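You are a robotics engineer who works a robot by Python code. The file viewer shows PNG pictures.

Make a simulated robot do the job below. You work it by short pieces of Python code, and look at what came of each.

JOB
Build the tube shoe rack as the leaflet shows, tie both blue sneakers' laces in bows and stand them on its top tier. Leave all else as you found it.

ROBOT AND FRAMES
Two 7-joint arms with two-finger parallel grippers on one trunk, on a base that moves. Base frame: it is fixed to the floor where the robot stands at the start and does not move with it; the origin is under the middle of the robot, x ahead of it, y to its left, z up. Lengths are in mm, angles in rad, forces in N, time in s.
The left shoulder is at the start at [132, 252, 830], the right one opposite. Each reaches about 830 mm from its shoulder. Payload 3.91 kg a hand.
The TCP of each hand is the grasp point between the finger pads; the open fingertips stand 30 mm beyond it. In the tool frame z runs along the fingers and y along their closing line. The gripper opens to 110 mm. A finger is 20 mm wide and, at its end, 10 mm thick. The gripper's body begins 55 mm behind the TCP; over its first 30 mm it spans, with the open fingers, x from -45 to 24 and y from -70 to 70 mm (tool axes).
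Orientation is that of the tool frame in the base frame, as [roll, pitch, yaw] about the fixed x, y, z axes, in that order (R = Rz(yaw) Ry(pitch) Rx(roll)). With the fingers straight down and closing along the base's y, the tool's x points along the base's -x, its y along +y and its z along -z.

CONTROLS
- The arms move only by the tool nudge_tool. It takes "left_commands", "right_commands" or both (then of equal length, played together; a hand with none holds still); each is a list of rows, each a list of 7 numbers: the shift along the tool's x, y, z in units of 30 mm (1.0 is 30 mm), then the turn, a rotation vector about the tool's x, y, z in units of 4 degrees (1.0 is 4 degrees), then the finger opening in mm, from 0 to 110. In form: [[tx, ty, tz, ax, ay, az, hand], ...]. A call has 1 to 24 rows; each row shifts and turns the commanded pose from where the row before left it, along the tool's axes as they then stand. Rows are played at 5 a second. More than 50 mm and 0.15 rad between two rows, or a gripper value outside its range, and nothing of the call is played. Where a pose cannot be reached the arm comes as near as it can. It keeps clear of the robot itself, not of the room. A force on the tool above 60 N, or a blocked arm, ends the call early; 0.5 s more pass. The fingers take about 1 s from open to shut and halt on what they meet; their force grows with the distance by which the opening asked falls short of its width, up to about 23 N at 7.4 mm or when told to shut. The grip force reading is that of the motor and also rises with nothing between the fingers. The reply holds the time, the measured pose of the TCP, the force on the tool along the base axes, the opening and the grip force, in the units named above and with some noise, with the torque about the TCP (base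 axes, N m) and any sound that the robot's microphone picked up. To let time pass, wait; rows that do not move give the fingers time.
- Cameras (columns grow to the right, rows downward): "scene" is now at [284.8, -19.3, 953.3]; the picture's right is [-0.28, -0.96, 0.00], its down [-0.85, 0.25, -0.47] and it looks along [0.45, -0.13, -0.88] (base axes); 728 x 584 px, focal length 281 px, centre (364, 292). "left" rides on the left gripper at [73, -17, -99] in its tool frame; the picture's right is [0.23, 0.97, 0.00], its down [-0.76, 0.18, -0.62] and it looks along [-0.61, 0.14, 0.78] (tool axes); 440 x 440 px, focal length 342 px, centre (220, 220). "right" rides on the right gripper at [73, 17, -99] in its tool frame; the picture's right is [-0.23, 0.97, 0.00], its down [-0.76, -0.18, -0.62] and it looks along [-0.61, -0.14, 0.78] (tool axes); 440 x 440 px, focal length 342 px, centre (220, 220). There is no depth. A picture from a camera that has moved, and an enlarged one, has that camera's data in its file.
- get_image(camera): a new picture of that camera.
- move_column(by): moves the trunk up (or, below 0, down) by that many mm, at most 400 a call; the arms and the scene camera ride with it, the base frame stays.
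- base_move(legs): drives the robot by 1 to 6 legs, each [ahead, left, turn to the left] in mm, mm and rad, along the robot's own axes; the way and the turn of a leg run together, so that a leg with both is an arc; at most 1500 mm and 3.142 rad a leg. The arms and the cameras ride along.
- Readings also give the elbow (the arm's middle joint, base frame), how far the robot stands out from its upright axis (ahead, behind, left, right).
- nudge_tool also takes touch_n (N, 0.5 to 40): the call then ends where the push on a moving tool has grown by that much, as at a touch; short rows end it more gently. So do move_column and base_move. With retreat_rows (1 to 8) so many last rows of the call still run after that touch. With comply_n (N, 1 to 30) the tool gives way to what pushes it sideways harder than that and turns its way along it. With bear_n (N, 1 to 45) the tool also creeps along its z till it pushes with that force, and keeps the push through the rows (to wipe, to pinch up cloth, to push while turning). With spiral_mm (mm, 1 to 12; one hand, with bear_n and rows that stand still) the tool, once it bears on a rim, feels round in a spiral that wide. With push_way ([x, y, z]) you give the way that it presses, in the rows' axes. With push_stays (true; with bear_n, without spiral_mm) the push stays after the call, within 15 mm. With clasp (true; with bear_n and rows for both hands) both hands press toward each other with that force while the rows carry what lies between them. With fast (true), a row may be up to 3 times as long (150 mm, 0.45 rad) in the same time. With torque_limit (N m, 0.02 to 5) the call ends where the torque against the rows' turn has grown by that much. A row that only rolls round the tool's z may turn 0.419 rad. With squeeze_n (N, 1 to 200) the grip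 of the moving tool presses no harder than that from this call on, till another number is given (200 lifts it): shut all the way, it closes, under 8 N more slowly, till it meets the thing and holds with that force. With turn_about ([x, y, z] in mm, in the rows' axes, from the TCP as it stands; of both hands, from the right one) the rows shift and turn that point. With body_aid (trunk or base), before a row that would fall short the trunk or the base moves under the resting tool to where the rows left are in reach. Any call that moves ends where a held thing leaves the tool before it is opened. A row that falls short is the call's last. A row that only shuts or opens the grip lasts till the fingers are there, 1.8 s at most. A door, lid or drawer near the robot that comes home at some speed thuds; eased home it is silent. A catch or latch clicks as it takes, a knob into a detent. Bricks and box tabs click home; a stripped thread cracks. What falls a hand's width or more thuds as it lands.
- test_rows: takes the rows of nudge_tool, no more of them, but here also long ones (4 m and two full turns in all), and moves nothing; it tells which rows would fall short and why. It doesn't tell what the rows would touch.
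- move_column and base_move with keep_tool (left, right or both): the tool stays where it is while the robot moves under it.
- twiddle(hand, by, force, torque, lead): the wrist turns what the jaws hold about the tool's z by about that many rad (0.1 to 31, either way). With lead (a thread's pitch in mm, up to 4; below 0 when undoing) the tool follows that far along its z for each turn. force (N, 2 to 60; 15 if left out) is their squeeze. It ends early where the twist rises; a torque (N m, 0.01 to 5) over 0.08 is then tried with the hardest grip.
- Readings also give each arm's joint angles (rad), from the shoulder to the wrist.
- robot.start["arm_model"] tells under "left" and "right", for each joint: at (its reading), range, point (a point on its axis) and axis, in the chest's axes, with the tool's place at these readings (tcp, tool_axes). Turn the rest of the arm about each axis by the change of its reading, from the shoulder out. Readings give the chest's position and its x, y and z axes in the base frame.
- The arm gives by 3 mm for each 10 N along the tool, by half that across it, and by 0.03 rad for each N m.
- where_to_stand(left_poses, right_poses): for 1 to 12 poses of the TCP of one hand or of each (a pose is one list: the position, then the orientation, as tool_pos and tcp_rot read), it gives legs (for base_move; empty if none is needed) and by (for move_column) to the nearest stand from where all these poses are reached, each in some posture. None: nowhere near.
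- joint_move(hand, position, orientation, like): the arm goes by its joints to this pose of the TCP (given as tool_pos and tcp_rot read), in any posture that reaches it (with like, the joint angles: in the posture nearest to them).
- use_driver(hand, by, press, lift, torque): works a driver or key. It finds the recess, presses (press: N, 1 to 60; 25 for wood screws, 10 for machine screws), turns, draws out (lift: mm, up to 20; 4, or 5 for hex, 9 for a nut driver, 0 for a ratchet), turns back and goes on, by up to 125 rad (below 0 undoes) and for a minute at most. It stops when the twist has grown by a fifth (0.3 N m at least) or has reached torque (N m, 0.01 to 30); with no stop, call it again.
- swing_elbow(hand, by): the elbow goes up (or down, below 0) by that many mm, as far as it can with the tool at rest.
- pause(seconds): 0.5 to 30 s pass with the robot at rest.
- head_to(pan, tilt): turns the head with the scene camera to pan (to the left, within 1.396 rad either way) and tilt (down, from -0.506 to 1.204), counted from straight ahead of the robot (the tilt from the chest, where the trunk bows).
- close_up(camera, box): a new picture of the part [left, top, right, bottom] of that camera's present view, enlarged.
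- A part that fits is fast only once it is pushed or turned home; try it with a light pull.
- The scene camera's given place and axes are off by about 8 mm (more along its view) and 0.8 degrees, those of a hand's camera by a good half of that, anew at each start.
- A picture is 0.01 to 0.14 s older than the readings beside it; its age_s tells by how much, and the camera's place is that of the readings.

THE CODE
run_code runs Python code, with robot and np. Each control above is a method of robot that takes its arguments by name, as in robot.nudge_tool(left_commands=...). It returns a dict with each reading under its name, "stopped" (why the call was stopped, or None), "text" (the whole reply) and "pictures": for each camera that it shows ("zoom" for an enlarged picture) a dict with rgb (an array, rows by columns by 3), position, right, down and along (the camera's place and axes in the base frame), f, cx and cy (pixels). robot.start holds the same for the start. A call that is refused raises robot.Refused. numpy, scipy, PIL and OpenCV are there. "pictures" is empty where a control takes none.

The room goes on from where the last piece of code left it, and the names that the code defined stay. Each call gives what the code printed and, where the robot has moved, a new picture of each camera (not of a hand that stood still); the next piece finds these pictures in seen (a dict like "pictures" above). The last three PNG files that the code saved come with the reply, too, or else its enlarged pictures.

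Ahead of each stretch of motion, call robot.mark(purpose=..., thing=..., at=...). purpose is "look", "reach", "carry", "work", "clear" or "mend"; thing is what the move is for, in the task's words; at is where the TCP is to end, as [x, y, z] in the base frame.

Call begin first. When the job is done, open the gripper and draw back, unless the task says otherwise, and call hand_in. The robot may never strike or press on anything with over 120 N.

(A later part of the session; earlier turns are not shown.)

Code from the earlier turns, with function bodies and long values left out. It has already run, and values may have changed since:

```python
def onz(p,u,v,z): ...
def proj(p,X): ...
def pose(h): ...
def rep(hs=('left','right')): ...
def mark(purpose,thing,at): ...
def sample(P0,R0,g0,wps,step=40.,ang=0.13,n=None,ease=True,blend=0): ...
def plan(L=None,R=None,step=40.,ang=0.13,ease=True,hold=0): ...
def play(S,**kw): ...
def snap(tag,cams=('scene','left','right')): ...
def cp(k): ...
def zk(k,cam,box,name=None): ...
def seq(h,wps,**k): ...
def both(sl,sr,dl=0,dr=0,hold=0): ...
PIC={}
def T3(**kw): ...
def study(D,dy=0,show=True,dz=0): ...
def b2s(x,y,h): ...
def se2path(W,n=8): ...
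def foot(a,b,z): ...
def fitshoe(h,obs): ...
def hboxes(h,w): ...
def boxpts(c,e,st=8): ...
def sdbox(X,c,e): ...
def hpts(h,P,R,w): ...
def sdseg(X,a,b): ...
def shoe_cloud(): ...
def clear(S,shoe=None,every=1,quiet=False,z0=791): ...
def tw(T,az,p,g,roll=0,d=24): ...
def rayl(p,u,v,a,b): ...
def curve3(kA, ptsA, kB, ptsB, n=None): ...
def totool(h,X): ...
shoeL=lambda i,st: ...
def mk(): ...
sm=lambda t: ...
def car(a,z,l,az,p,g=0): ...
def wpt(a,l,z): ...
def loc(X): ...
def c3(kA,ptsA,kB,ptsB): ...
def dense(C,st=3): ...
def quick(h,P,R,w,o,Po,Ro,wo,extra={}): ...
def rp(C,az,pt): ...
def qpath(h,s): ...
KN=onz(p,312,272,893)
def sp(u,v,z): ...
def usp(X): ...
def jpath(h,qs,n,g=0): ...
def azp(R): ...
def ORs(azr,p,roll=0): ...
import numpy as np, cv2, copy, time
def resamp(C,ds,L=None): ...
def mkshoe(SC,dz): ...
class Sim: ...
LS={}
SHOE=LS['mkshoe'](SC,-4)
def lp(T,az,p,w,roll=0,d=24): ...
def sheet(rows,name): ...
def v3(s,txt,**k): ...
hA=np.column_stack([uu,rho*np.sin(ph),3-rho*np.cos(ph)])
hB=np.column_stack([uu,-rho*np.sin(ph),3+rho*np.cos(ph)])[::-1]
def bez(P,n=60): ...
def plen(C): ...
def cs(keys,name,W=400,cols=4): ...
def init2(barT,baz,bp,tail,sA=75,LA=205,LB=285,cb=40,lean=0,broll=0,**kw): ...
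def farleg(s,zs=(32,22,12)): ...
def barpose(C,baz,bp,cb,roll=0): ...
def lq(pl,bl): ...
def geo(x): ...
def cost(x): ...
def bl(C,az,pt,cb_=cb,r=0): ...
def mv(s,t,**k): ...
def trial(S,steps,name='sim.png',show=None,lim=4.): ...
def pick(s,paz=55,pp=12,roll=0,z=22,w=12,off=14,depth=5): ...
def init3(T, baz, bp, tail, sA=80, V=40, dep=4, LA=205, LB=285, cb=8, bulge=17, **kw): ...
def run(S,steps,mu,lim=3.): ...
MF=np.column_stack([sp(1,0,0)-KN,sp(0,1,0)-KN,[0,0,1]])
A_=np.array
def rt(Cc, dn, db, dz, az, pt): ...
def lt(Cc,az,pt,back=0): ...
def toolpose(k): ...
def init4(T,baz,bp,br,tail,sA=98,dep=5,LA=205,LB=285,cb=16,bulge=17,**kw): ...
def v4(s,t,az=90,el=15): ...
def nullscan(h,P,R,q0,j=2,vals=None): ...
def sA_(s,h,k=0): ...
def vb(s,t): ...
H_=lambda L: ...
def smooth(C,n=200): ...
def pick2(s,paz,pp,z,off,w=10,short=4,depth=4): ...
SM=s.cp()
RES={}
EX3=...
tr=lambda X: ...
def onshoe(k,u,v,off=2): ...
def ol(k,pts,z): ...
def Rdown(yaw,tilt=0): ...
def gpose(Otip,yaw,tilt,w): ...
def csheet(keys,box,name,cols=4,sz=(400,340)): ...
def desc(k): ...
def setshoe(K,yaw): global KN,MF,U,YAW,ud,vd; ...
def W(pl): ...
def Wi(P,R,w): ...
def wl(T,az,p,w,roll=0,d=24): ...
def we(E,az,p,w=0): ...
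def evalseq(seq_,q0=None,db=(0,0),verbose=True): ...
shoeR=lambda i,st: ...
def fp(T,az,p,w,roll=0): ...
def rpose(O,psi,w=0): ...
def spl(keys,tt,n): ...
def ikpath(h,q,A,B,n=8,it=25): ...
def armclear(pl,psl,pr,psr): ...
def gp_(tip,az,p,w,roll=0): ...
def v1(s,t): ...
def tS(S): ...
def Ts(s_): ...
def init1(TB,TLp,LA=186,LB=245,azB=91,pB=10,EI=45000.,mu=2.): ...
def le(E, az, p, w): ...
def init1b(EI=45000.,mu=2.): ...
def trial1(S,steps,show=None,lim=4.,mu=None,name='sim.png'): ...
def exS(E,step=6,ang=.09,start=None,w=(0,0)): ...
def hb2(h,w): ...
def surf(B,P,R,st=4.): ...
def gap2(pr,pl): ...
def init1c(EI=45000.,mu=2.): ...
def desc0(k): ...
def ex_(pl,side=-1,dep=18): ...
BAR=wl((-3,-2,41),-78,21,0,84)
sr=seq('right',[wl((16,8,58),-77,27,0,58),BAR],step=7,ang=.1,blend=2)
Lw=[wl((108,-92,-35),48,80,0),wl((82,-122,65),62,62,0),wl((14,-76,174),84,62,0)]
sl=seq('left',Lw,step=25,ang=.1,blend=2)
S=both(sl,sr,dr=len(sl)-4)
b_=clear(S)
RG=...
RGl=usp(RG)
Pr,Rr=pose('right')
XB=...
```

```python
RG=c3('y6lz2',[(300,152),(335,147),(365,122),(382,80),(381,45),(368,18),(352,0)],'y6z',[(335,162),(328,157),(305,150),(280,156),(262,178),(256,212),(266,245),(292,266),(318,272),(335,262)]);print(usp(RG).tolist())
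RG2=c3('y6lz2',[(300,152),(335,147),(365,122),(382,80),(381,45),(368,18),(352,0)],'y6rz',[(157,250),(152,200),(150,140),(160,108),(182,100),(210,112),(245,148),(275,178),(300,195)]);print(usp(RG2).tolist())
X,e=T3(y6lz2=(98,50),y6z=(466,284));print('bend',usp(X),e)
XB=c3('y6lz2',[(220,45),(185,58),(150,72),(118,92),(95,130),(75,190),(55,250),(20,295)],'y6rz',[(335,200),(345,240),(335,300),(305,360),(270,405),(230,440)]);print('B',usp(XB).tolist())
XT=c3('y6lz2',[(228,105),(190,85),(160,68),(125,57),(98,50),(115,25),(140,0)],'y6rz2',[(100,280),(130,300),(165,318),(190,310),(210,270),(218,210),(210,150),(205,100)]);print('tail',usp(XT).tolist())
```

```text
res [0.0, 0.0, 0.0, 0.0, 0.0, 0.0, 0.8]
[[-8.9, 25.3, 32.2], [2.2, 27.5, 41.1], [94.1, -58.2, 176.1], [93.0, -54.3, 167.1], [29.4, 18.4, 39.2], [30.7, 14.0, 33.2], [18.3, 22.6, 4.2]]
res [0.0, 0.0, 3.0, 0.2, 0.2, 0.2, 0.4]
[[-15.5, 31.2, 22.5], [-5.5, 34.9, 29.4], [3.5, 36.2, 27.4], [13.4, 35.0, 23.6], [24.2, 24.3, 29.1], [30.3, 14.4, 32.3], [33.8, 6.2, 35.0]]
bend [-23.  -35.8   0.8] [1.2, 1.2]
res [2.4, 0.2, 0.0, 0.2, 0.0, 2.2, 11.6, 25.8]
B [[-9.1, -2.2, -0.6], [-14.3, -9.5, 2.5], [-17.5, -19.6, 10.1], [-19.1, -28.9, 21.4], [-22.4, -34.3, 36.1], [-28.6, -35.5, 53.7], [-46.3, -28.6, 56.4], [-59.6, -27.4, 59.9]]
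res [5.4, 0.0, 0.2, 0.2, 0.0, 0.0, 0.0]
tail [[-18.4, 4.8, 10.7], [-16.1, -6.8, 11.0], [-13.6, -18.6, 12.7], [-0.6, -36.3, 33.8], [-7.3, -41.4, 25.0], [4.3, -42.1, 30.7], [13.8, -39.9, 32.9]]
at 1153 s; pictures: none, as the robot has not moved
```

```python
for n_ in('nll','FLl','rgl','tll'):
    v_=globals()[n_];print(n_,np.round(v_).tolist() if np.ndim(v_)==2 else v_, round(plen(A_(v_,float))) if np.ndim(v_)==2 else '')
print(type(SM),type(RES))
try:
    s_=SM if not isinstance(SM,dict) else list(SM.values())[0]
    B=s_.x[s_.off[1]:];print(s_.l0,[(int(k*3-s_.l0),B[k].round().tolist()) for k in range(10,70,3)]);print({h:(v[0]+24*v[1][:,2]).round() for h,v in s_.hand.items()})
except Exception as e: print(e)
print(hA.round().tolist(),hB.round().tolist())
print(EX3 if 'EX3' in globals() else '')
```

```text
nll [[-9.0, -13.0, 2.0], [-12.0, -26.0, 16.0], [-18.0, -14.0, 4.0], [-5.0, -22.0, 52.0], [-4.0, -10.0, 58.0], [-6.0, 4.0, 58.0], [-5.0, 14.0, 53.0]] 126
FLl [[-14.0, 28.0, 2.0], [-12.0, 28.0, 8.0], [-10.0, 28.0, 16.0], [-8.0, 26.0, 22.0], [-7.0, 26.0, 27.0], [3.0, 19.0, 37.0]] 42
rgl [[22.0, -9.0, 31.0], [20.0, -2.0, 29.0], [-3.0, 23.0, 30.0], [2.0, 26.0, 20.0], [-4.0, 32.0, 11.0], [-12.0, 37.0, 3.0], [-17.0, 35.0, -2.0], [12.0, 4.0, -4.0], [8.0, -5.0, -1.0], [3.0, -10.0, 3.0], [-3.0, -13.0, 6.0]] 154
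tll [[-4.0, -13.0, 42.0], [3.0, -24.0, 42.0], [16.0, -38.0, 34.0], [24.0, -44.0, 25.0], [29.0, -45.0, 15.0], [26.0, -43.0, 7.0], [25.0, -39.0, -0.0], [6.0, -22.0, -7.0], [-15.0, 2.0, -15.0], [27.0, -12.0, -18.0]] 179
<class 'Sim'> <class 'dict'>
32 [(-2, [-7.0, -16.0, -2.0]), (7, [-13.0, -22.0, 2.0]), (16, [-16.0, -26.0, 9.0]), (25, [-17.0, -30.0, 17.0]), (34, [-17.0, -31.0, 26.0]), (43, [-16.0, -30.0, 35.0]), (52, [-13.0, -26.0, 43.0]), (61, [-10.0, -21.0, 50.0]), (70, [-8.0, -14.0, 55.0]), (79, [-6.0, -6.0, 57.0]), (88, [-5.0, 3.0, 55.0]), (97, [-5.0, 11.0, 51.0]), (106, [-6.0, 17.0, 45.0]), (115, [-8.0, 22.0, 37.0]), (124, [-10.0, 25.0, 29.0]), (133, [-13.0, 27.0, 21.0]), (142, [-16.0, 29.0, 12.0]), (151, [-19.0, 30.0, 4.0]), (160, [-23.0, 31.0, -4.0]), (169, [-27.0, 31.0, -12.0])]
{'left': array([-4., -1., 39.])}
[[-9.0, 2.0, 3.0], [-8.0, 2.0, 4.0], [-8.0, 2.0, 4.0], [-7.0, 2.0, 5.0], [-6.0, 1.0, 5.0], [-5.0, 1.0, 5.0], [-4.0, 0.0, 5.0], [-4.0, -1.0, 5.0], [-3.0, -1.0, 5.0], [-2.0, -2.0, 5.0], [-2.0, -2.0, 4.0], [-1.0, -2.0, 4.0], [0.0, -2.0, 3.0], [1.0, -2.0, 2.0], [2.0, -2.0, 2.0], [2.0, -2.0, 1.0], [3.0, -1.0, 1.0], [4.0, -1.0, 1.0], [4.0, -0.0, 1.0], [5.0, 1.0, 1.0], [6.0, 1.0, 1.0], [7.0, 2.0, 1.0], [8.0, 2.0, 2.0], [8.0, 2.0, 2.0], [9.0, 2.0, 3.0]] [[9.0, -2.0, 3.0], [8.0, -2.0, 4.0], [8.0, -2.0, 4.0], [7.0, -2.0, 5.0], [6.0, -1.0, 5.0], [5.0, -1.0, 5.0], [4.0, 0.0, 5.0], [4.0, 1.0, 5.0], [3.0, 1.0, 5.0], [2.0, 2.0, 5.0], [2.0, 2.0, 4.0], [1.0, 2.0, 4.0], [0.0, 2.0, 3.0], [-1.0, 2.0, 2.0], [-2.0, 2.0, 2.0], [-2.0, 2.0, 1.0], [-3.0, 1.0, 1.0], [-4.0, 1.0, 1.0], [-4.0, -0.0, 1.0], [-5.0, -1.0, 1.0], [-6.0, -1.0, 1.0], [-7.0, -2.0, 1.0], [-8.0, -2.0, 2.0], [-8.0, -2.0, 2.0], [-9.0, -2.0, 3.0]]
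[((array([ 0.,  4., 41.]), -80, 45, 84), (array([-3., 12., 11.]), 66, 10, 0)), ((array([-6.,  8., 36.]), -84, 76, 84), (array([ 6.,  2., 12.]), 80, 16, 0)), ((array([-11.,  14.,  35.]), -86, 82, 84), (array([ 16., -10.,  12.]), 92, 28, 0)), ((array([-14.,  18.,  31.]), -86, 78, 84), (array([ 26., -18.,  11.]), 100, 42, 0)), ((array([-34.,  14.,  22.]), -86, 75, 45), (array([ 48., -18.,   8.]), 95, 35, 0)), ((array([-50.,   0.,  10.]), -86, 75, 0), (array([85., -3.,  8.]), 90, 10, 0))]
at 1153 s; pictures: none, as the robot has not moved
```

```python
import time, inspect
snap('z0')
from PIL import Image
def big(k,name,s=2):
    a=np.array(PIC[k]['rgb']).astype(np.uint8);Image.fromarray(a).resize((a.shape[1]*s,a.shape[0]*s),Image.LANCZOS).save(name)
big('z0s','a_s.png',1);big('z0l','a_l.png');big('z0r','a_r.png')
rep()
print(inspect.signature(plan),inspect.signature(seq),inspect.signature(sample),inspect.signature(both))
for h in('left','right'):
    P,R=pose(h);print(h,usp(P+24*R[:,2]),np.round(MF.T@R,2))
print([k for k in LS.keys() if not k.startswith('_')])
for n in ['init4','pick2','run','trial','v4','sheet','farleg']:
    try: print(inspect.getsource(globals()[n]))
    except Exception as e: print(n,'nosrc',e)
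```

```text
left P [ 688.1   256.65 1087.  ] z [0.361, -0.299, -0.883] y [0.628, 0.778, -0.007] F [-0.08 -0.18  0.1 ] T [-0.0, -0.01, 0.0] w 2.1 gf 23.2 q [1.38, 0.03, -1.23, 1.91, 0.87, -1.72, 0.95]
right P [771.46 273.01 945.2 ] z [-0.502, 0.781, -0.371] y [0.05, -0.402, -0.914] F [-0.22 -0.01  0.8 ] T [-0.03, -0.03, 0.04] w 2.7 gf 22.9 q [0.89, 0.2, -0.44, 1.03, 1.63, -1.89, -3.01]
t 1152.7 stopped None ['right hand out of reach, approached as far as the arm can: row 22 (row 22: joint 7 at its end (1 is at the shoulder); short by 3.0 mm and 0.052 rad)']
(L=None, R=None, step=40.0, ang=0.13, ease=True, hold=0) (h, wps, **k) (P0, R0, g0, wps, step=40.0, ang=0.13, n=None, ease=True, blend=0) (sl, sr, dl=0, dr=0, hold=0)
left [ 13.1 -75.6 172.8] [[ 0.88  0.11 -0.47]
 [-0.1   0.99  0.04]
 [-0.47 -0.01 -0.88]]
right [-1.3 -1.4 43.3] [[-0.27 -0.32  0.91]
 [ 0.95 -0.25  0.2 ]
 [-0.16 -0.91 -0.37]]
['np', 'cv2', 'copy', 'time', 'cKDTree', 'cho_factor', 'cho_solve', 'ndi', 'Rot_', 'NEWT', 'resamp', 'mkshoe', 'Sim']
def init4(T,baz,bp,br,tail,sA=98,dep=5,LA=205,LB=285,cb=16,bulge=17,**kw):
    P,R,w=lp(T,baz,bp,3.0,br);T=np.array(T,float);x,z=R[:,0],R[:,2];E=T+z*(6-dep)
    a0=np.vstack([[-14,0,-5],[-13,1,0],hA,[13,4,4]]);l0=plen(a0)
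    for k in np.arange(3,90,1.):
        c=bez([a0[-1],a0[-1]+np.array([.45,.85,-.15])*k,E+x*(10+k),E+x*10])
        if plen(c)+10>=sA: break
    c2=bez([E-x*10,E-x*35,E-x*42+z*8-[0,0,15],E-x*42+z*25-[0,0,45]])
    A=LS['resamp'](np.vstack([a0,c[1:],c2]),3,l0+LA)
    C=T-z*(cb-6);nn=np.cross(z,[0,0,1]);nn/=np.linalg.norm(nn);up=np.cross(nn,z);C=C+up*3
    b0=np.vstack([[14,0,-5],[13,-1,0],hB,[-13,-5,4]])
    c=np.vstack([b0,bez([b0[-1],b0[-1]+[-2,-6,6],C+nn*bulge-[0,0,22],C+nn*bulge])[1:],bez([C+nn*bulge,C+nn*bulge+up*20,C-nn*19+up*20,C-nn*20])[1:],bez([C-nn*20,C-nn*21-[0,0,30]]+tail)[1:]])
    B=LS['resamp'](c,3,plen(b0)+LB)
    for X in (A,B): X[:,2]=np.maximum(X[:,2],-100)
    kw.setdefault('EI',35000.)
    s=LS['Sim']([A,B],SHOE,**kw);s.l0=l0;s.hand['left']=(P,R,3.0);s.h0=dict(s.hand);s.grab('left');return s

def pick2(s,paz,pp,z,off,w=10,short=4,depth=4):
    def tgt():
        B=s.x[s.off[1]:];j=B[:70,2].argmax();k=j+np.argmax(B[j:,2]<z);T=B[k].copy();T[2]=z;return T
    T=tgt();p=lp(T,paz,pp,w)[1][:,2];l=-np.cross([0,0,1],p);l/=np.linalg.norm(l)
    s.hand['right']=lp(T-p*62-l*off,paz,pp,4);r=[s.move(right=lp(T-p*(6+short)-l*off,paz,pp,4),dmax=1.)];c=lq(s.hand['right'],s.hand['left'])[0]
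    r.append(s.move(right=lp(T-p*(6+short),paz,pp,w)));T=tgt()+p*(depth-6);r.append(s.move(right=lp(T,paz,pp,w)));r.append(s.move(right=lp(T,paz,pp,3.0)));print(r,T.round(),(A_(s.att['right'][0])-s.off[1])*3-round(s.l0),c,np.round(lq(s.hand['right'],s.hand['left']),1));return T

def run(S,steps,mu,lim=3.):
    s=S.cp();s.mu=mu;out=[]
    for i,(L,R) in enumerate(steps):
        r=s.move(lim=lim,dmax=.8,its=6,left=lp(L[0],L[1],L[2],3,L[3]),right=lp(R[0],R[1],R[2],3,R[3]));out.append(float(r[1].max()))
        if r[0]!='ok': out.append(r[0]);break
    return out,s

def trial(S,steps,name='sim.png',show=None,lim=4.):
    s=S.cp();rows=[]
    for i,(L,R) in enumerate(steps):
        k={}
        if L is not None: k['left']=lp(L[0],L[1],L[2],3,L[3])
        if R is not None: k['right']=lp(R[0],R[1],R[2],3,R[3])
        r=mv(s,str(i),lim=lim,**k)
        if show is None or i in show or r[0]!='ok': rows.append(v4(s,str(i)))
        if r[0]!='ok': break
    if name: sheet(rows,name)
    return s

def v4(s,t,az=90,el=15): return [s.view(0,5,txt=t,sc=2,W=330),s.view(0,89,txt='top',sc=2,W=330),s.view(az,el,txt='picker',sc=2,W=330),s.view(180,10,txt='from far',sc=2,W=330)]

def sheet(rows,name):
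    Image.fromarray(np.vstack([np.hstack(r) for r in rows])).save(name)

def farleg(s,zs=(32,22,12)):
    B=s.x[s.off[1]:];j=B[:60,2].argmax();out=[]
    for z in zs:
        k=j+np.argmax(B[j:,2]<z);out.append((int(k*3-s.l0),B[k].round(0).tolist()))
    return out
at 1153 s; pictures: a_s.png, a_l.png, a_r.png
```

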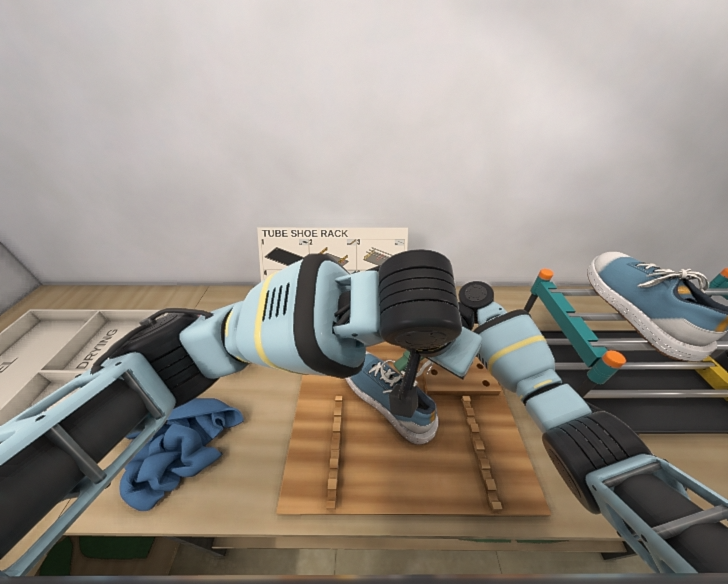

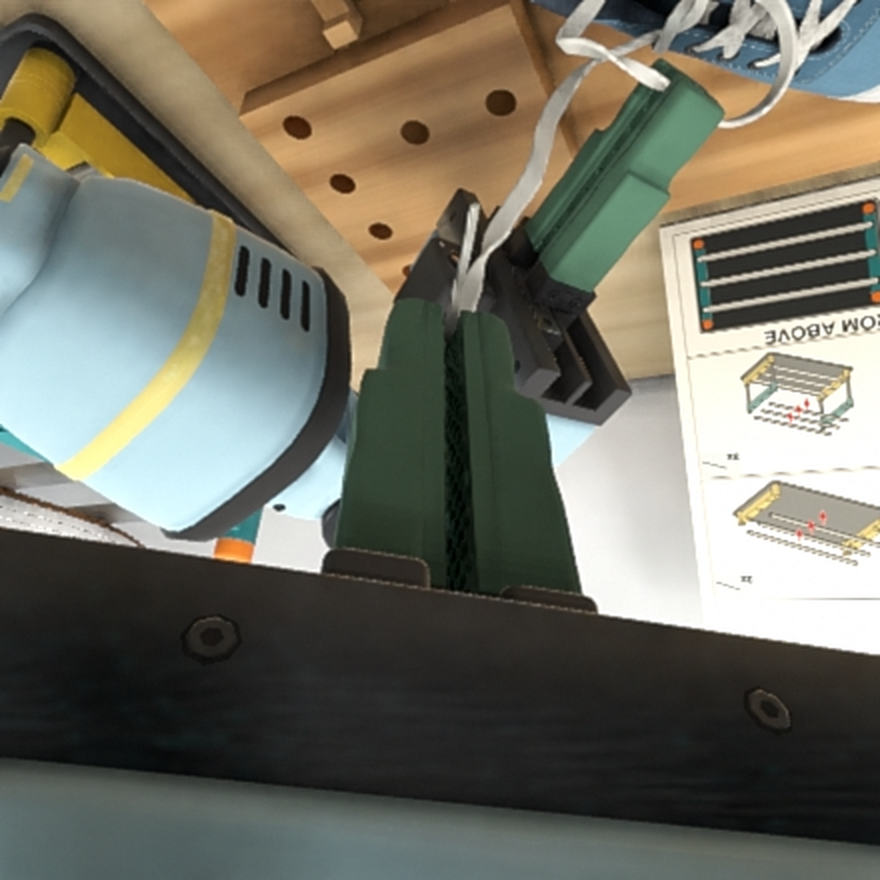

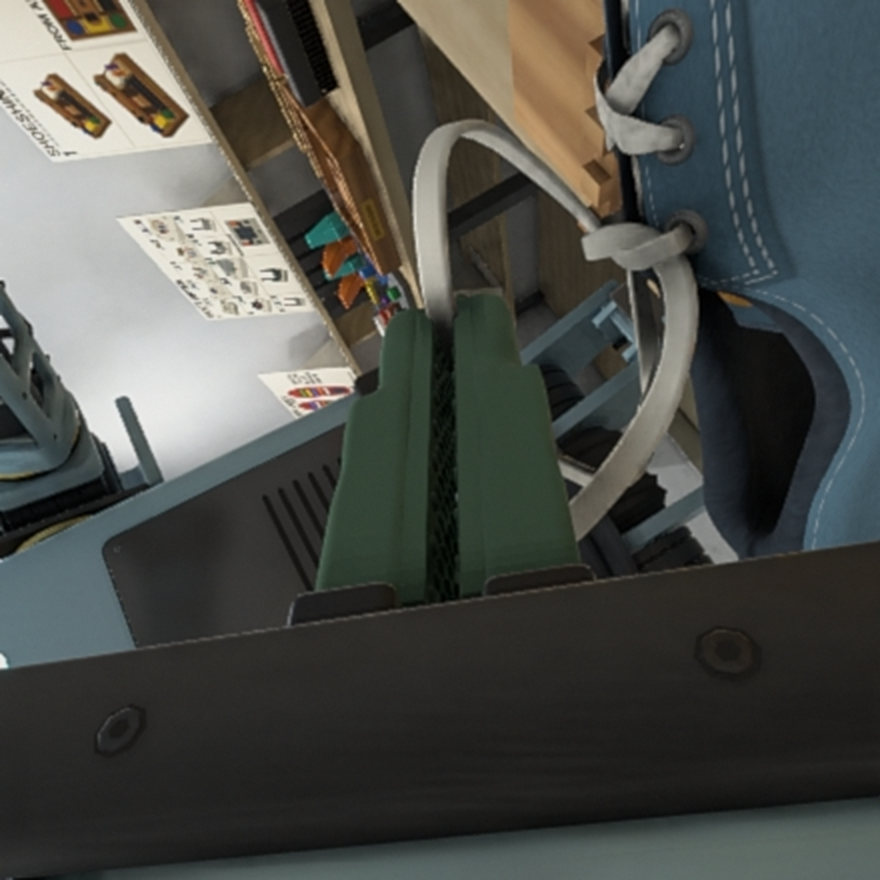

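```python
print(list(PIC.keys())[-260:])
print(farleg(SM), SM.l0, [len(SM.x)], SM.off)
B=SM.x[SM.off[1]:];print(np.round(B[::3]).tolist())
print({h:(np.round(v[0]+24*v[1][:,2],1),v[2]) for h,v in SM.hand.items() if v is not None})
sheet([v4(SM,'SM')],'sim.png')
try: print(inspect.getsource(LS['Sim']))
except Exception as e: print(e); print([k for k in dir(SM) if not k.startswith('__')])
import os;print(os.listdir('.')[-80:])
```

```text
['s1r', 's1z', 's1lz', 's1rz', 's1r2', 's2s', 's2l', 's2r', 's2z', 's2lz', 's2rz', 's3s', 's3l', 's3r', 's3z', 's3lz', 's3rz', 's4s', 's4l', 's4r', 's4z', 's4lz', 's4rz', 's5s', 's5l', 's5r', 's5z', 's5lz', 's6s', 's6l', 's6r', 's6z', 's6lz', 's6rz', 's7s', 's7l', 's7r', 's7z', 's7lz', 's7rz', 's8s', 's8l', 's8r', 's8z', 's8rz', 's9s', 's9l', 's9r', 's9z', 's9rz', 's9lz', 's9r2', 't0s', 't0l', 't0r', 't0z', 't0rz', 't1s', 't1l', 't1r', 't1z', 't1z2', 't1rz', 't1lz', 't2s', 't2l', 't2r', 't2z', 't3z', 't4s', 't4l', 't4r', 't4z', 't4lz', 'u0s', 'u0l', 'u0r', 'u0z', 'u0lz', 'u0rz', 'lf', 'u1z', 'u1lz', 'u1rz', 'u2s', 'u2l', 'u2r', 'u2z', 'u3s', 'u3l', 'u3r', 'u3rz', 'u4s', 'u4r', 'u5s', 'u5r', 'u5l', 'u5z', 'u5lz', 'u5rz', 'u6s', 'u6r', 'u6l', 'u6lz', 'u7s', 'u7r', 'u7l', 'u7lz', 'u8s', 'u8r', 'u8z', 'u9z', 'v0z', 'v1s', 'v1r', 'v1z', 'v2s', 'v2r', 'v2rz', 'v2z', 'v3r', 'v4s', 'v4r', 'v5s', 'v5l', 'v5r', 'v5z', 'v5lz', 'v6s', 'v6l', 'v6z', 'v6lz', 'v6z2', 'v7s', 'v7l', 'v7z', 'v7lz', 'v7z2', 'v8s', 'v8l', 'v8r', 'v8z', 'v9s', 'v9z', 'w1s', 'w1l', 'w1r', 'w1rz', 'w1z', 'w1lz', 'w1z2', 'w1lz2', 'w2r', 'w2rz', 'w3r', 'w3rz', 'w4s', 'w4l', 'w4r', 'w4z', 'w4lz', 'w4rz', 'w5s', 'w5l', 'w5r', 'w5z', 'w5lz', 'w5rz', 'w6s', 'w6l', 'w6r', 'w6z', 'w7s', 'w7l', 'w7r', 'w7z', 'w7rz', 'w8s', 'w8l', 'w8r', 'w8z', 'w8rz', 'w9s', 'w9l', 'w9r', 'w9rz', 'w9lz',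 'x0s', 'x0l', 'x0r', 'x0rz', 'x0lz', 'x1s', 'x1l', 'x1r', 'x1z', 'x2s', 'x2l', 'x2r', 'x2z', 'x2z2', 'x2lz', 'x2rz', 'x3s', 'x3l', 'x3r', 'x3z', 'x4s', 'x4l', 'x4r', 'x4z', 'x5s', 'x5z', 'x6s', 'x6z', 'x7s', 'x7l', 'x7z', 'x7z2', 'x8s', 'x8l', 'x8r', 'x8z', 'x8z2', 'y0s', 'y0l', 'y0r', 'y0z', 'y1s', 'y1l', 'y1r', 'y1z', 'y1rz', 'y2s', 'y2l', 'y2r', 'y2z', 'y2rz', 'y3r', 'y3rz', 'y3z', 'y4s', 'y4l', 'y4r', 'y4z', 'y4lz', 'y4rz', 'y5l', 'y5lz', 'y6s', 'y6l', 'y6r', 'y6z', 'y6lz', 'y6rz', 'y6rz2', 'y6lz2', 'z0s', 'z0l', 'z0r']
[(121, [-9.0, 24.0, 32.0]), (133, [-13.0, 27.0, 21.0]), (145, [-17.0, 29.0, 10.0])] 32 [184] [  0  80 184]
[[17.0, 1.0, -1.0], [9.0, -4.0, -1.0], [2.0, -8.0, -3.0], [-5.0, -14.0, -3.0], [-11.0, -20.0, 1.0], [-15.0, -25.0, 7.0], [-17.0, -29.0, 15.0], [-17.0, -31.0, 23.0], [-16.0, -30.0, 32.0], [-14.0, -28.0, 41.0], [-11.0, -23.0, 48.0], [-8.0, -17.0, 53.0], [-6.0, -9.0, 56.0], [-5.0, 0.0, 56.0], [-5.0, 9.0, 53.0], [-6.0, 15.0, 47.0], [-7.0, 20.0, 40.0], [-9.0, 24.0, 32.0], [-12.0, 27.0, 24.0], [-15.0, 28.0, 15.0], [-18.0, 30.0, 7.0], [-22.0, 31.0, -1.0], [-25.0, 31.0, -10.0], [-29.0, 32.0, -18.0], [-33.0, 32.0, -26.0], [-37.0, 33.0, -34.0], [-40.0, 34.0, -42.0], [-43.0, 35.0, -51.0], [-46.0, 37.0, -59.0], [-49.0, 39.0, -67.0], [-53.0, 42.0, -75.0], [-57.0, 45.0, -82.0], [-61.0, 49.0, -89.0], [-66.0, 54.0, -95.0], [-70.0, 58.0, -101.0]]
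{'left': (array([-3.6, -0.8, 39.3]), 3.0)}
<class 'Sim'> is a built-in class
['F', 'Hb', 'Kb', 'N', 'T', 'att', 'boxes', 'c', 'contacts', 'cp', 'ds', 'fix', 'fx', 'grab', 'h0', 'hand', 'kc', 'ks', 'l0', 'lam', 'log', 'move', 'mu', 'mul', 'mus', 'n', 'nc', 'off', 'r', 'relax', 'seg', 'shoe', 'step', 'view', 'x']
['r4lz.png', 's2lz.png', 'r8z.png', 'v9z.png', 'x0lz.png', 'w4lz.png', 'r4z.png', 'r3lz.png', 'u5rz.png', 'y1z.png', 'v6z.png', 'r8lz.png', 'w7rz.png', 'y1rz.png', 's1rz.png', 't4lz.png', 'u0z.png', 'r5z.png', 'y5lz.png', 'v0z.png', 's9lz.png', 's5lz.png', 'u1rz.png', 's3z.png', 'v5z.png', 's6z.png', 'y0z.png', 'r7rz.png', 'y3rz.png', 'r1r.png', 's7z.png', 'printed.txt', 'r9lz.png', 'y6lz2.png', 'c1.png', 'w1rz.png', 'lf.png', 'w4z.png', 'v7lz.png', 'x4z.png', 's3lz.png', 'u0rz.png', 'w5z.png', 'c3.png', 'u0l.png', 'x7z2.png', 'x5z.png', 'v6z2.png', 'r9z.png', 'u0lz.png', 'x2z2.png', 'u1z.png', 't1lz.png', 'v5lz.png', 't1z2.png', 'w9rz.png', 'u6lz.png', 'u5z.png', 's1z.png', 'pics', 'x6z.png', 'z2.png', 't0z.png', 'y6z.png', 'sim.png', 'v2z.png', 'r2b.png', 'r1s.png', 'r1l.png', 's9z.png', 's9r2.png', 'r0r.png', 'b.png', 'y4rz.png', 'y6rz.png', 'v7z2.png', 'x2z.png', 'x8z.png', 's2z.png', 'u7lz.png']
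at 1153 s; pictures: sim.png
```

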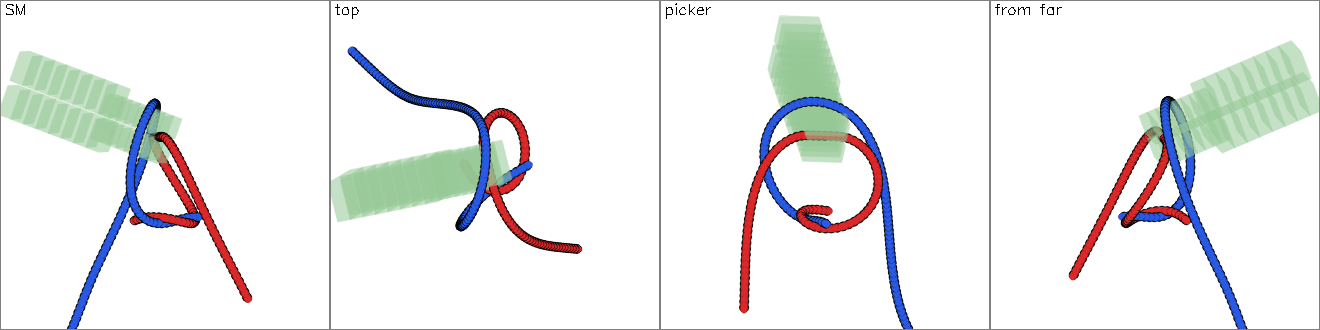

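```python
def lpose(h): return Wi(*pose(h),3.0)
Pb,Rb,_=lpose('right');Pd,Rd,_=lpose('left')
Tb=Pb+24*Rb[:,2];Td=Pd+24*Rd[:,2]
def init5(LBp=204,dep=6,**kw):
    x,z=Rb[:,0],Rb[:,2];E=Tb+z*(6-5)
    a0=np.vstack([[-14,0,-5],[-13,1,0],hA,[13,4,4]])
    a=np.vstack([a0,[[19,17,5],[13,32,17],[2,36,27],[-5,28,37]],E+10*x,E,E-10*x,[[-4,-30,39],[-7,-41,25],[0,-36,8],[18,-14,2],[33,7,-18]]])
    A=LS['resamp'](a,3,plen(a))
    b0=np.vstack([[14,0,-5],[13,-1,0],hB,[-13,-5,4]])
    x,z=Rd[:,0],Rd[:,2];E=Td+z*(6-dep)
    for k in np.arange(1,80,.5):
        c=bez([b0[-1],b0[-1]+np.array([-.2,-.9,.4])*k,E-x*(10+k*.6)+[0,0,-20],E-x*10])
        if plen(c)>=LBp: break
    b=np.vstack([b0,c[1:],E,E+x*10,E+x*35])
    B=LS['resamp'](b,3,plen(b));print('k',k,'A',plen(a)-plen(a0),'B',plen(b)-plen(b0))
    kw.setdefault('EI',35000.)
    s=LS['Sim']([A,B],SHOE,**kw);s.l0=plen(b0);s.hand['left']=(Pb,Rb,3.0);s.hand['right']=(Pd,Rd,3.0);s.h0=dict(s.hand);s.grab('left');s.grab('right');return s
t0=time.time();S5=init5();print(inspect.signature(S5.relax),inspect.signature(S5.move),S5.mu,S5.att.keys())
print(S5.relax());print(time.time()-t0)
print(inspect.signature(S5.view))
sheet([v4(S5,'now')],'sim.png')
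print(np.round(S5.x[:S5.off[1]][::3]).tolist());print(np.round(S5.x[S5.off[1]:][::3]).tolist())
```

```text
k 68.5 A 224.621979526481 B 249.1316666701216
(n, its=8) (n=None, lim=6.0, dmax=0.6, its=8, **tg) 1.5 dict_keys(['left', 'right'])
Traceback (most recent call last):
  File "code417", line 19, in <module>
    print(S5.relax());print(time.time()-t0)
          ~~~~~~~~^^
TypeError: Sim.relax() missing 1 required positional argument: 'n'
at 1153 s; pictures: none, as the robot has not moved
```

```python
t0=time.time();print(S5.relax(60));print(time.time()-t0)
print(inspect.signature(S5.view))
sheet([v4(S5,'now')],'sim.png')
print(np.round(S5.x[:S5.off[1]][::3]).tolist());print(np.round(S5.x[S5.off[1]:][::3]).tolist())
from PIL import ImageDraw
def over(k,s,name,sc=2,box=None):
    p=cp(k);a=np.array(p['rgb']).astype(np.uint8);im=Image.fromarray(a).resize((int(a.shape[1]*sc),int(a.shape[0]*sc)),Image.LANCZOS);d=ImageDraw.Draw(im)
    for X,c in((s.x[:s.off[1]],'red'),(s.x[s.off[1]:],'blue')):
        for uv in proj(p,KN+X@MF.T)*sc: d.ellipse([uv[0]-2,uv[1]-2,uv[0]+2,uv[1]+2],fill=c)
    im.save(name)
over('z0l',S5,'a_l.png');over('z0r',S5,'a_r.png')
```

```text
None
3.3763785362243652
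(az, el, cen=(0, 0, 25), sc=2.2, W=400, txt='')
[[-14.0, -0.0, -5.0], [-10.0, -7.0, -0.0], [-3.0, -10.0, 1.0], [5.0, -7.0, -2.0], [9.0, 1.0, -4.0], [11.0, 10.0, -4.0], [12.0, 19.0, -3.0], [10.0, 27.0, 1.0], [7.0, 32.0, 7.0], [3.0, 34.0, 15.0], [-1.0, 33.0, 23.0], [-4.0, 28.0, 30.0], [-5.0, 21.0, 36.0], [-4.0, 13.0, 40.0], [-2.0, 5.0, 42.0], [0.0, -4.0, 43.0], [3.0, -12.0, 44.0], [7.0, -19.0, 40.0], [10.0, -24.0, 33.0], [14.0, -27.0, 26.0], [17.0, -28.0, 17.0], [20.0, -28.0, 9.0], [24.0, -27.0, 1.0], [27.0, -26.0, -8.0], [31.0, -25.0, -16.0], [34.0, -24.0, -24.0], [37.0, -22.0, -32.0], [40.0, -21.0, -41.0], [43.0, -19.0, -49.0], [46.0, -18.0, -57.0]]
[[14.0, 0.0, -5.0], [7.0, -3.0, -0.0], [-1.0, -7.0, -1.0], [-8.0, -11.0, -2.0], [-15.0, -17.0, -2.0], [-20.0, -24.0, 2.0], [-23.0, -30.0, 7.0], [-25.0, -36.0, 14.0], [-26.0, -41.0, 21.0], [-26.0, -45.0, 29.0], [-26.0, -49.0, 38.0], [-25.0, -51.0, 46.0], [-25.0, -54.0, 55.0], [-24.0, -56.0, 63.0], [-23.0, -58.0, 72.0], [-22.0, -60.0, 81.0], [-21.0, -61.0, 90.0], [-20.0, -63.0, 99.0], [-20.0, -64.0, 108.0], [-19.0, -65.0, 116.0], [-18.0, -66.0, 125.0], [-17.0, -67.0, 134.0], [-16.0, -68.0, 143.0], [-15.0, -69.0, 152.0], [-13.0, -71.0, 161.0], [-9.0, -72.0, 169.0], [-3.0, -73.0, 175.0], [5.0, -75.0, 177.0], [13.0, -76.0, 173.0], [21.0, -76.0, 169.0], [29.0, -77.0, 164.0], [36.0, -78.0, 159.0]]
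at 1153 s; pictures: sim.png, a_l.png, a_r.png
```

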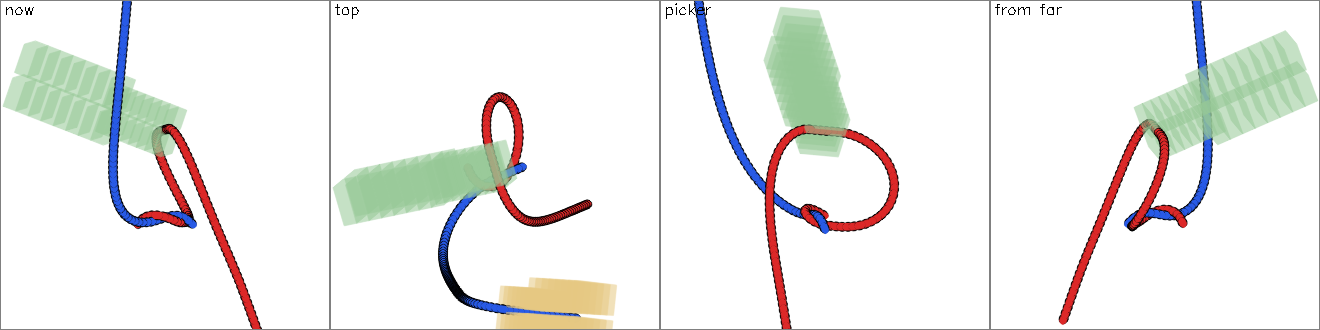

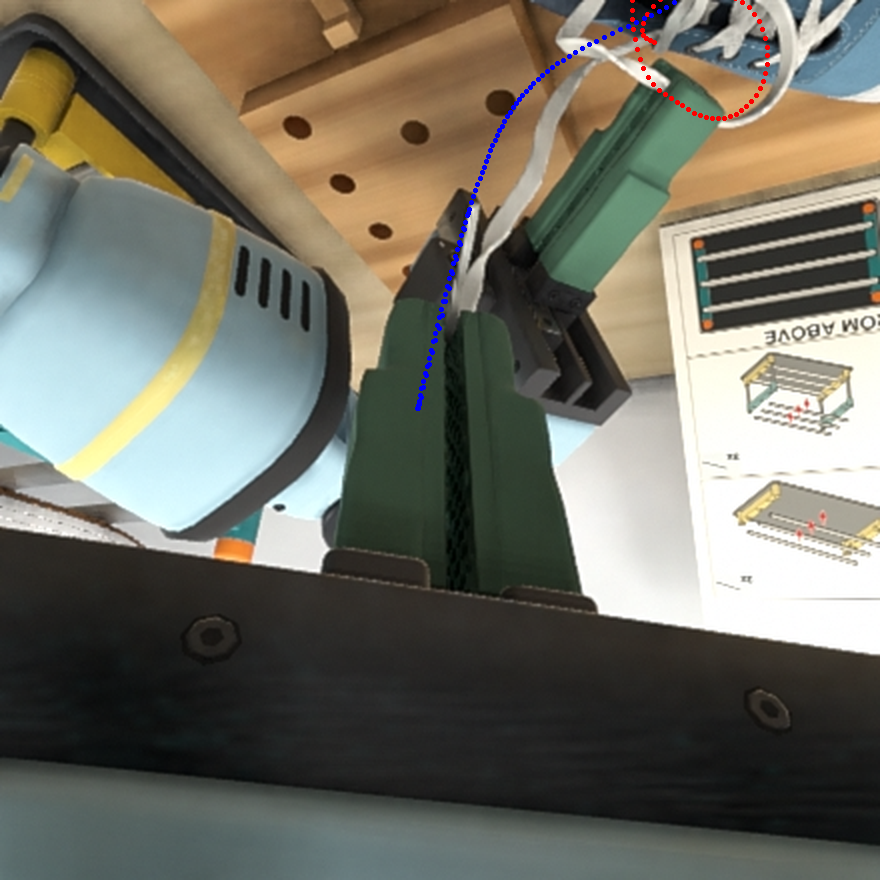

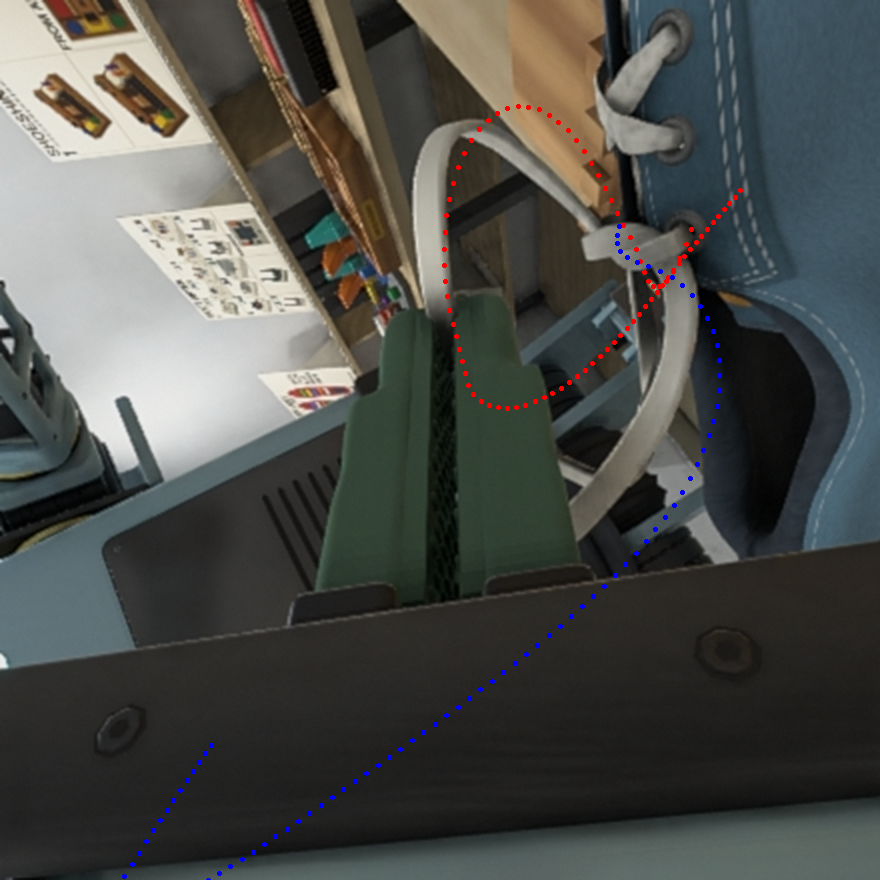

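```python
from scipy.optimize import minimize
KB=A_([-15.,-4,1])
def wrapL(E,Tb=Tb,Rb=Rb):
    x,y,z=Rb.T;cs=[(-10,11.5),(-10,-11.5),(10,-11.5),(10,11.5)]
    f2=lambda X:np.array([(X-Tb)@x,(X-Tb)@y]);k=f2(KB);e=f2(A_(E,float))
    pts=[k,np.array(cs[0],float)]
    cr=lambda a,b:a[0]*b[1]-a[1]*b[0]
    # keep adding corners while the end lies beyond the next face
    for j in range(1,4):
        d=np.array(cs[j])-pts[-1]
        if cr(d,e-pts[-1])>0: pts.append(np.array(cs[j],float))
        else: break
    pts.append(e);l=np.cumsum([0]+[np.linalg.norm(b-a) for a,b in zip(pts,pts[1:])])
    a0=(KB-Tb)@z;a1=(A_(E,float)-Tb)@z
    return round(float(np.hypot(l[-1],a1-a0)),1),np.round(6-(a0+(a1-a0)*l[1:-1]/l[-1]),1).tolist()
for E in [(2.3,-74.4,174),(34,-28,199),(20,25,188),(2,95,145),(-18,121,75),(-38,102,18),(-62,58,-14)]: print(E,wrapL(E))
print()
def at(ang,ax,L):   # ang: direction about the bar, 0 up, 90 toe; ax: offset along the bar
    x,y,z=Rb.T;lo,hi=40,220
    for _ in range(30):
        r=(lo+hi)/2;E=Tb+z*ax+r*(np.sin(np.radians(ang))*x-np.cos(np.radians(ang))*y)
        if wrapL(E)[0]>L: hi=r
        else: lo=r
    return E
for a,ax,L in [(-20,-26,192),(0,-22,193),(30,-18,193),(60,-16,192),(90,-16,190),(120,-16,188),(150,-18,185)]:
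    E=at(a,ax,L);print(a,E.round(),wrapL(E))
```

```text
(2.3, -74.4, 174) (190.7, [23.3])
(34, -28, 199) (205.4, [12.9])
(20, 25, 188) (261.0, [10.4, 13.2, 15.7, 18.5])
(2, 95, 145) (246.3, [7.6, 9.3, 10.8])
(-18, 121, 75) (225.4, [4.7, 5.2, 5.7])
(-38, 102, 18) (203.5, [5.0, 5.8, 6.4])
(-62, 58, -14) (185.6, [11.1, 14.2])

-20 [-50. -76. -46.] (192.1, [12.0])
0 [-60. -36. -60.] (193.0, [10.8, 13.7])
30 [-65.  25. -50.] (193.1, [9.5, 12.0])
60 [-58.  69. -14.] (192.1, [9.0, 11.2])
90 [-42.  88.  33.] (190.1, [9.0, 11.3, 13.3])
120 [-23.  78.  77.] (188.0, [9.1, 11.4, 13.4])
150 [ -7.  48. 104.] (185.0, [9.8, 12.4, 14.7])
at 1153 s; pictures: none, as the robot has not moved
```

```python
def wrapL(E,Tb=Tb,Rb=Rb):
    x,y,z=Rb.T;cs=[(-10,-11.5),(-10,11.5),(10,11.5),(10,-11.5)]
    f2=lambda X:np.array([(X-Tb)@x,(X-Tb)@y]);k=f2(KB);e=f2(A_(E,float))
    pts=[k,np.array(cs[0],float)]
    cr=lambda a,b:a[0]*b[1]-a[1]*b[0]
    for j in range(1,4):
        d=np.array(cs[j])-pts[-1]
        if cr(d,e-pts[-1])<0: pts.append(np.array(cs[j],float))
        else: break
    pts.append(e);l=np.cumsum([0]+[np.linalg.norm(b-a) for a,b in zip(pts,pts[1:])])
    a0=(KB-Tb)@z;a1=(A_(E,float)-Tb)@z
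    return round(float(np.hypot(l[-1],a1-a0)),1),np.round(6-(a0+(a1-a0)*l[1:-1]/l[-1]),1).tolist()
for E in [(2.3,-74.4,174),(34,-28,199),(20,25,188),(2,95,145),(-18,121,75),(-38,102,18),(-62,58,-14)]: print(E,wrapL(E))
print()
def at(ang,ax,L):
    x,y,z=Rb.T;lo,hi=40,220
    for _ in range(30):
        r=(lo+hi)/2;E=Tb+z*ax+r*(np.sin(np.radians(ang))*x+np.cos(np.radians(ang))*y)
        if wrapL(E)[0]>L: hi=r
        else: lo=r
    return E
for a,ax,L in [(-40,-26,192),(-20,-26,192),(0,-26,193),(30,-26,193),(60,-24,192),(90,-22,190),(120,-22,188),(150,-25,185)]:
    E=at(a,ax,L);print(a,E.round(),wrapL(E))
```

```text
(2.3, -74.4, 174) (187.7, [16.3])
(34, -28, 199) (206.0, [9.4])
(20, 25, 188) (196.9, [9.3, 13.1])
(2, 95, 145) (196.5, [6.7, 8.9])
(-18, 121, 75) (192.6, [4.3, 5.0])
(-38, 102, 18) (184.4, [4.5, 5.3, 6.0])
(-62, 58, -14) (181.2, [8.4, 11.6, 14.3])

-40 [ 38. -69. 174.] (192.0, [8.8])
-20 [ 32. -20. 186.] (192.0, [8.8])
0 [ 20.  29. 183.] (193.0, [8.8, 12.3])
30 [ -6.  87. 149.] (193.0, [8.8, 12.3])
60 [-33. 113.  92.] (192.0, [8.5, 11.7])
90 [-53. 106.  32.] (190.0, [8.1, 11.1, 13.8])
120 [-64.  70. -13.] (188.0, [8.2, 11.2, 13.9])
150 [-64.  19. -32.] (185.1, [8.9, 12.3, 15.4])
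at 1153 s; pictures: none, as the robot has not moved
```

```python
CMD={}
DR=[(at(-25,-30,192),95,66),(at(0,-30,194),108,70),(at(15,-29,194),114,70),(at(30,-28,194),120,70),(at(45,-26,193),126,70),(at(60,-24,192),132,70),(at(75,-22,190),137,70),(at(90,-20,188),142,70),(at(108,-20,185),147,70),(A_([-62,58,-14.]),150,70)]
for E,a,p in DR: print(E.round(),wrapL(E))
wps=[we(E,a,p,0) for E,a,p in DR]
sl=seq('left',wps,step=14,ang=.1,blend=0);print(len(sl))
S={'left':sl};clear(S,every=2);tS(S)
print([wrapL(usp(P+R@A_([-10,0,28])))[0] for P,R,w in sl])
print(np.round(qpath('left',sl),2)[::4] if 'qpath' in globals() else '')
```

```text
[ 30. -33. 185.] (192.1, [9.6])
[ 17.  28. 185.] (194.0, [9.6, 13.5])
[  6.  61. 171.] (194.0, [9.4, 13.2])
[ -8.  87. 150.] (194.0, [9.2, 12.9])
[-21. 104. 123.] (193.0, [8.8, 12.3])
[-33. 113.  92.] (192.0, [8.5, 11.7])
[-43. 113.  61.] (190.0, [8.1, 11.1])
[-51. 105.  32.] (188.0, [7.8, 10.6, 13.0])
[-58.  84.   3.] (185.0, [7.8, 10.7, 13.2])
[-62.  58. -14.] (181.2, [8.4, 11.6, 14.3])
30
arms 139.8@29  | fingers 64.2@29 lfinb/tipa | hand-arm 67.6@29 rbody | hands 28.2@29 rcam/body | l_armz 231.5@29  | l_bench 153.0@29 cam | l_jmarg 29.3@0  | l_shoe 72.6@29 body | l_tipbench 79.3@29 tipb | l_tipshoe 13.9@29 tipb | rack 68.9@0 rarm
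every row is in reach
[187.4, 187.5, 188.7, 190.9, 190.9, 189.8, 190.0, 191.1, 193.4, 193.0, 192.8, 194.0, 192.9, 193.1, 193.6, 192.4, 192.5, 192.1, 191.4, 191.9, 190.2, 189.8, 188.6, 187.7, 186.8, 184.9, 184.8, 182.6, 181.2, 181.2]
Traceback (most recent call last):
  File "code421", line 8, in <module>
    print(np.round(qpath('left',sl),2)[::4] if 'qpath' in globals() else '')
          ~~~~~~~~^^^^^^^^^^^^^^^^^^^^
ValueError: setting an array element with a sequence. The requested array has an inhomogeneous shape after 1 dimensions. The detected shape was (2,) + inhomogeneous part.
at 1153 s; pictures: scene
```

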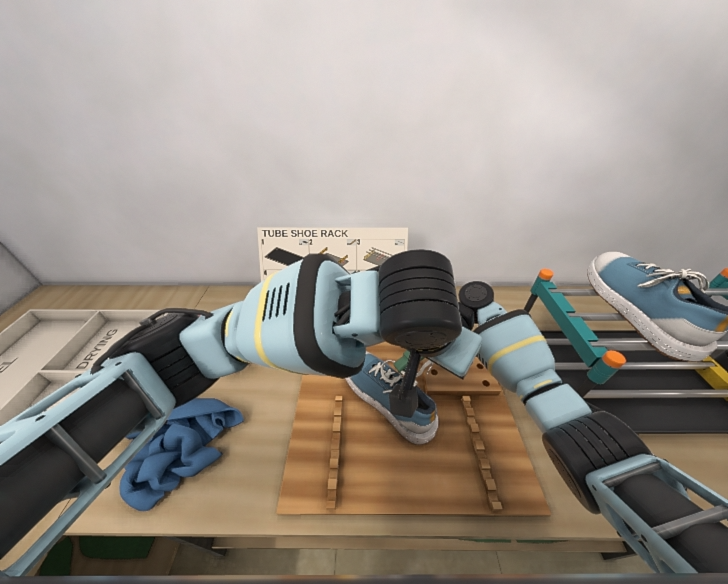

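```python
mark('work','lace of the right blue sneaker',wps[-1][0])
Es=np.array([usp(P+R@A_([-10,0,28])) for P,R,w in sl]);k=int(np.argmin(np.linalg.norm(Es-DR[1][0],axis=1)))+1;print(k)
play({'left':sl[:k]},touch_n=4);rep()
snap('z1');zk('z1rz','right',[170,30,400,260],'z1rz.png');zk('z1lz','left',[200,0,440,240],'z1lz.png');zk('z1z','scene',[330,310,470,450],'z1z.png')
```

```text
9
left P [ 756.58  342.59 1102.3 ] z [0.168, -0.301, -0.939] y [0.886, 0.463, 0.01] F [ 0.92  0.57 -0.2 ] T [-0.01, -0.02, 0.01] w 2.1 gf 22.9 q [1.45, 0.25, -1.12, 1.76, 1.22, -1.65, 0.27]
right P [771.51 273.1  945.3 ] z [-0.502, 0.783, -0.369] y [0.046, -0.401, -0.915] F [ 0.76 -0.02 -0.1 ] T [0.0, -0.02, -0.03] w 2.7 gf 23.2 q [0.89, 0.2, -0.44, 1.04, 1.63, -1.89, -3.01]
t 1158.2 stopped None []
at 1158 s; pictures: scene, left, z1rz.png, z1lz.png, z1z.png
```

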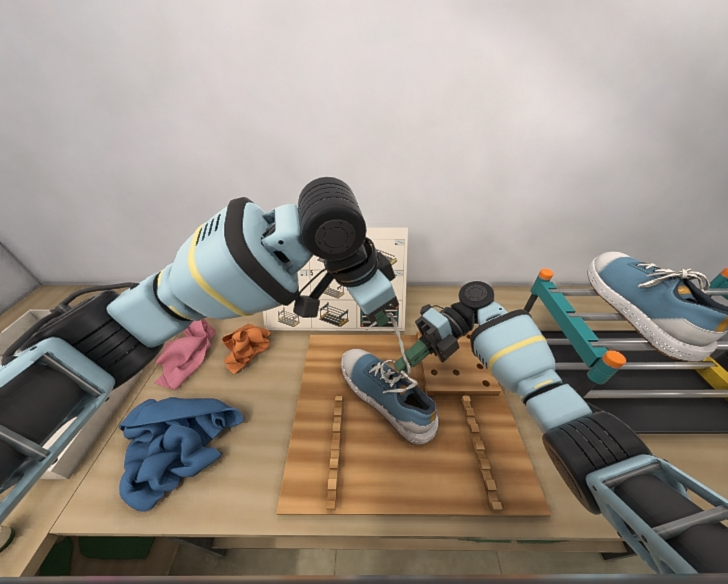

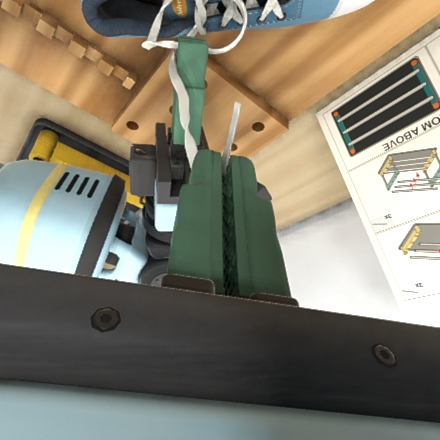

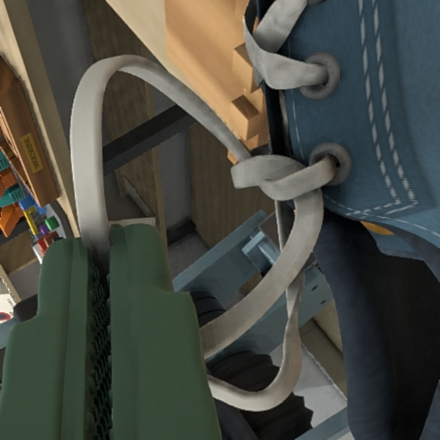

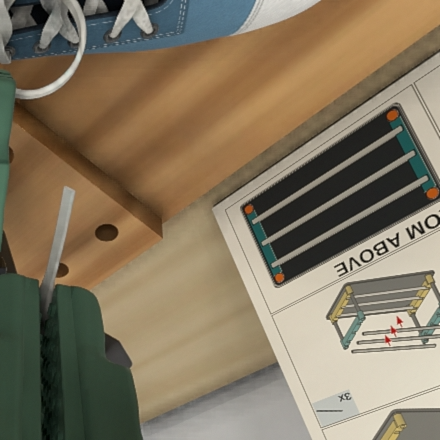

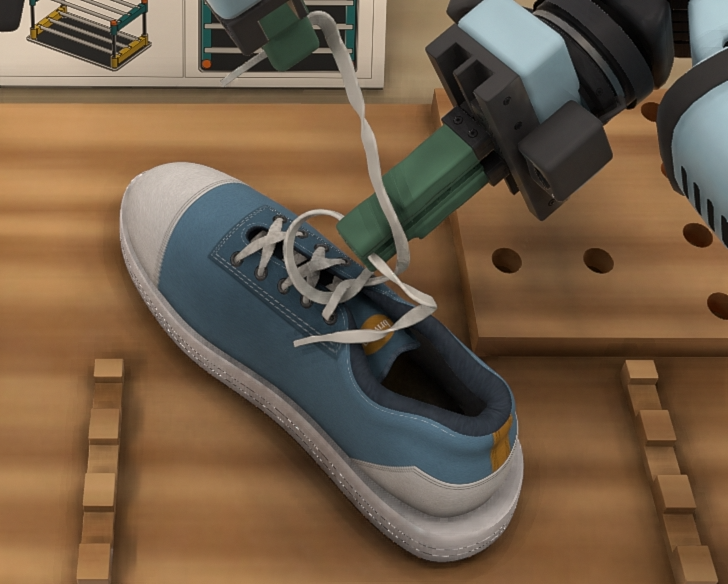

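```python
zk('z1lz2','left',[130,0,290,160],'z1lz2.png');zk('z1z2','scene',[370,310,450,390],'z1z2.png')
```

```text
at 1158 s; pictures: z1lz2.png, z1z2.png
```

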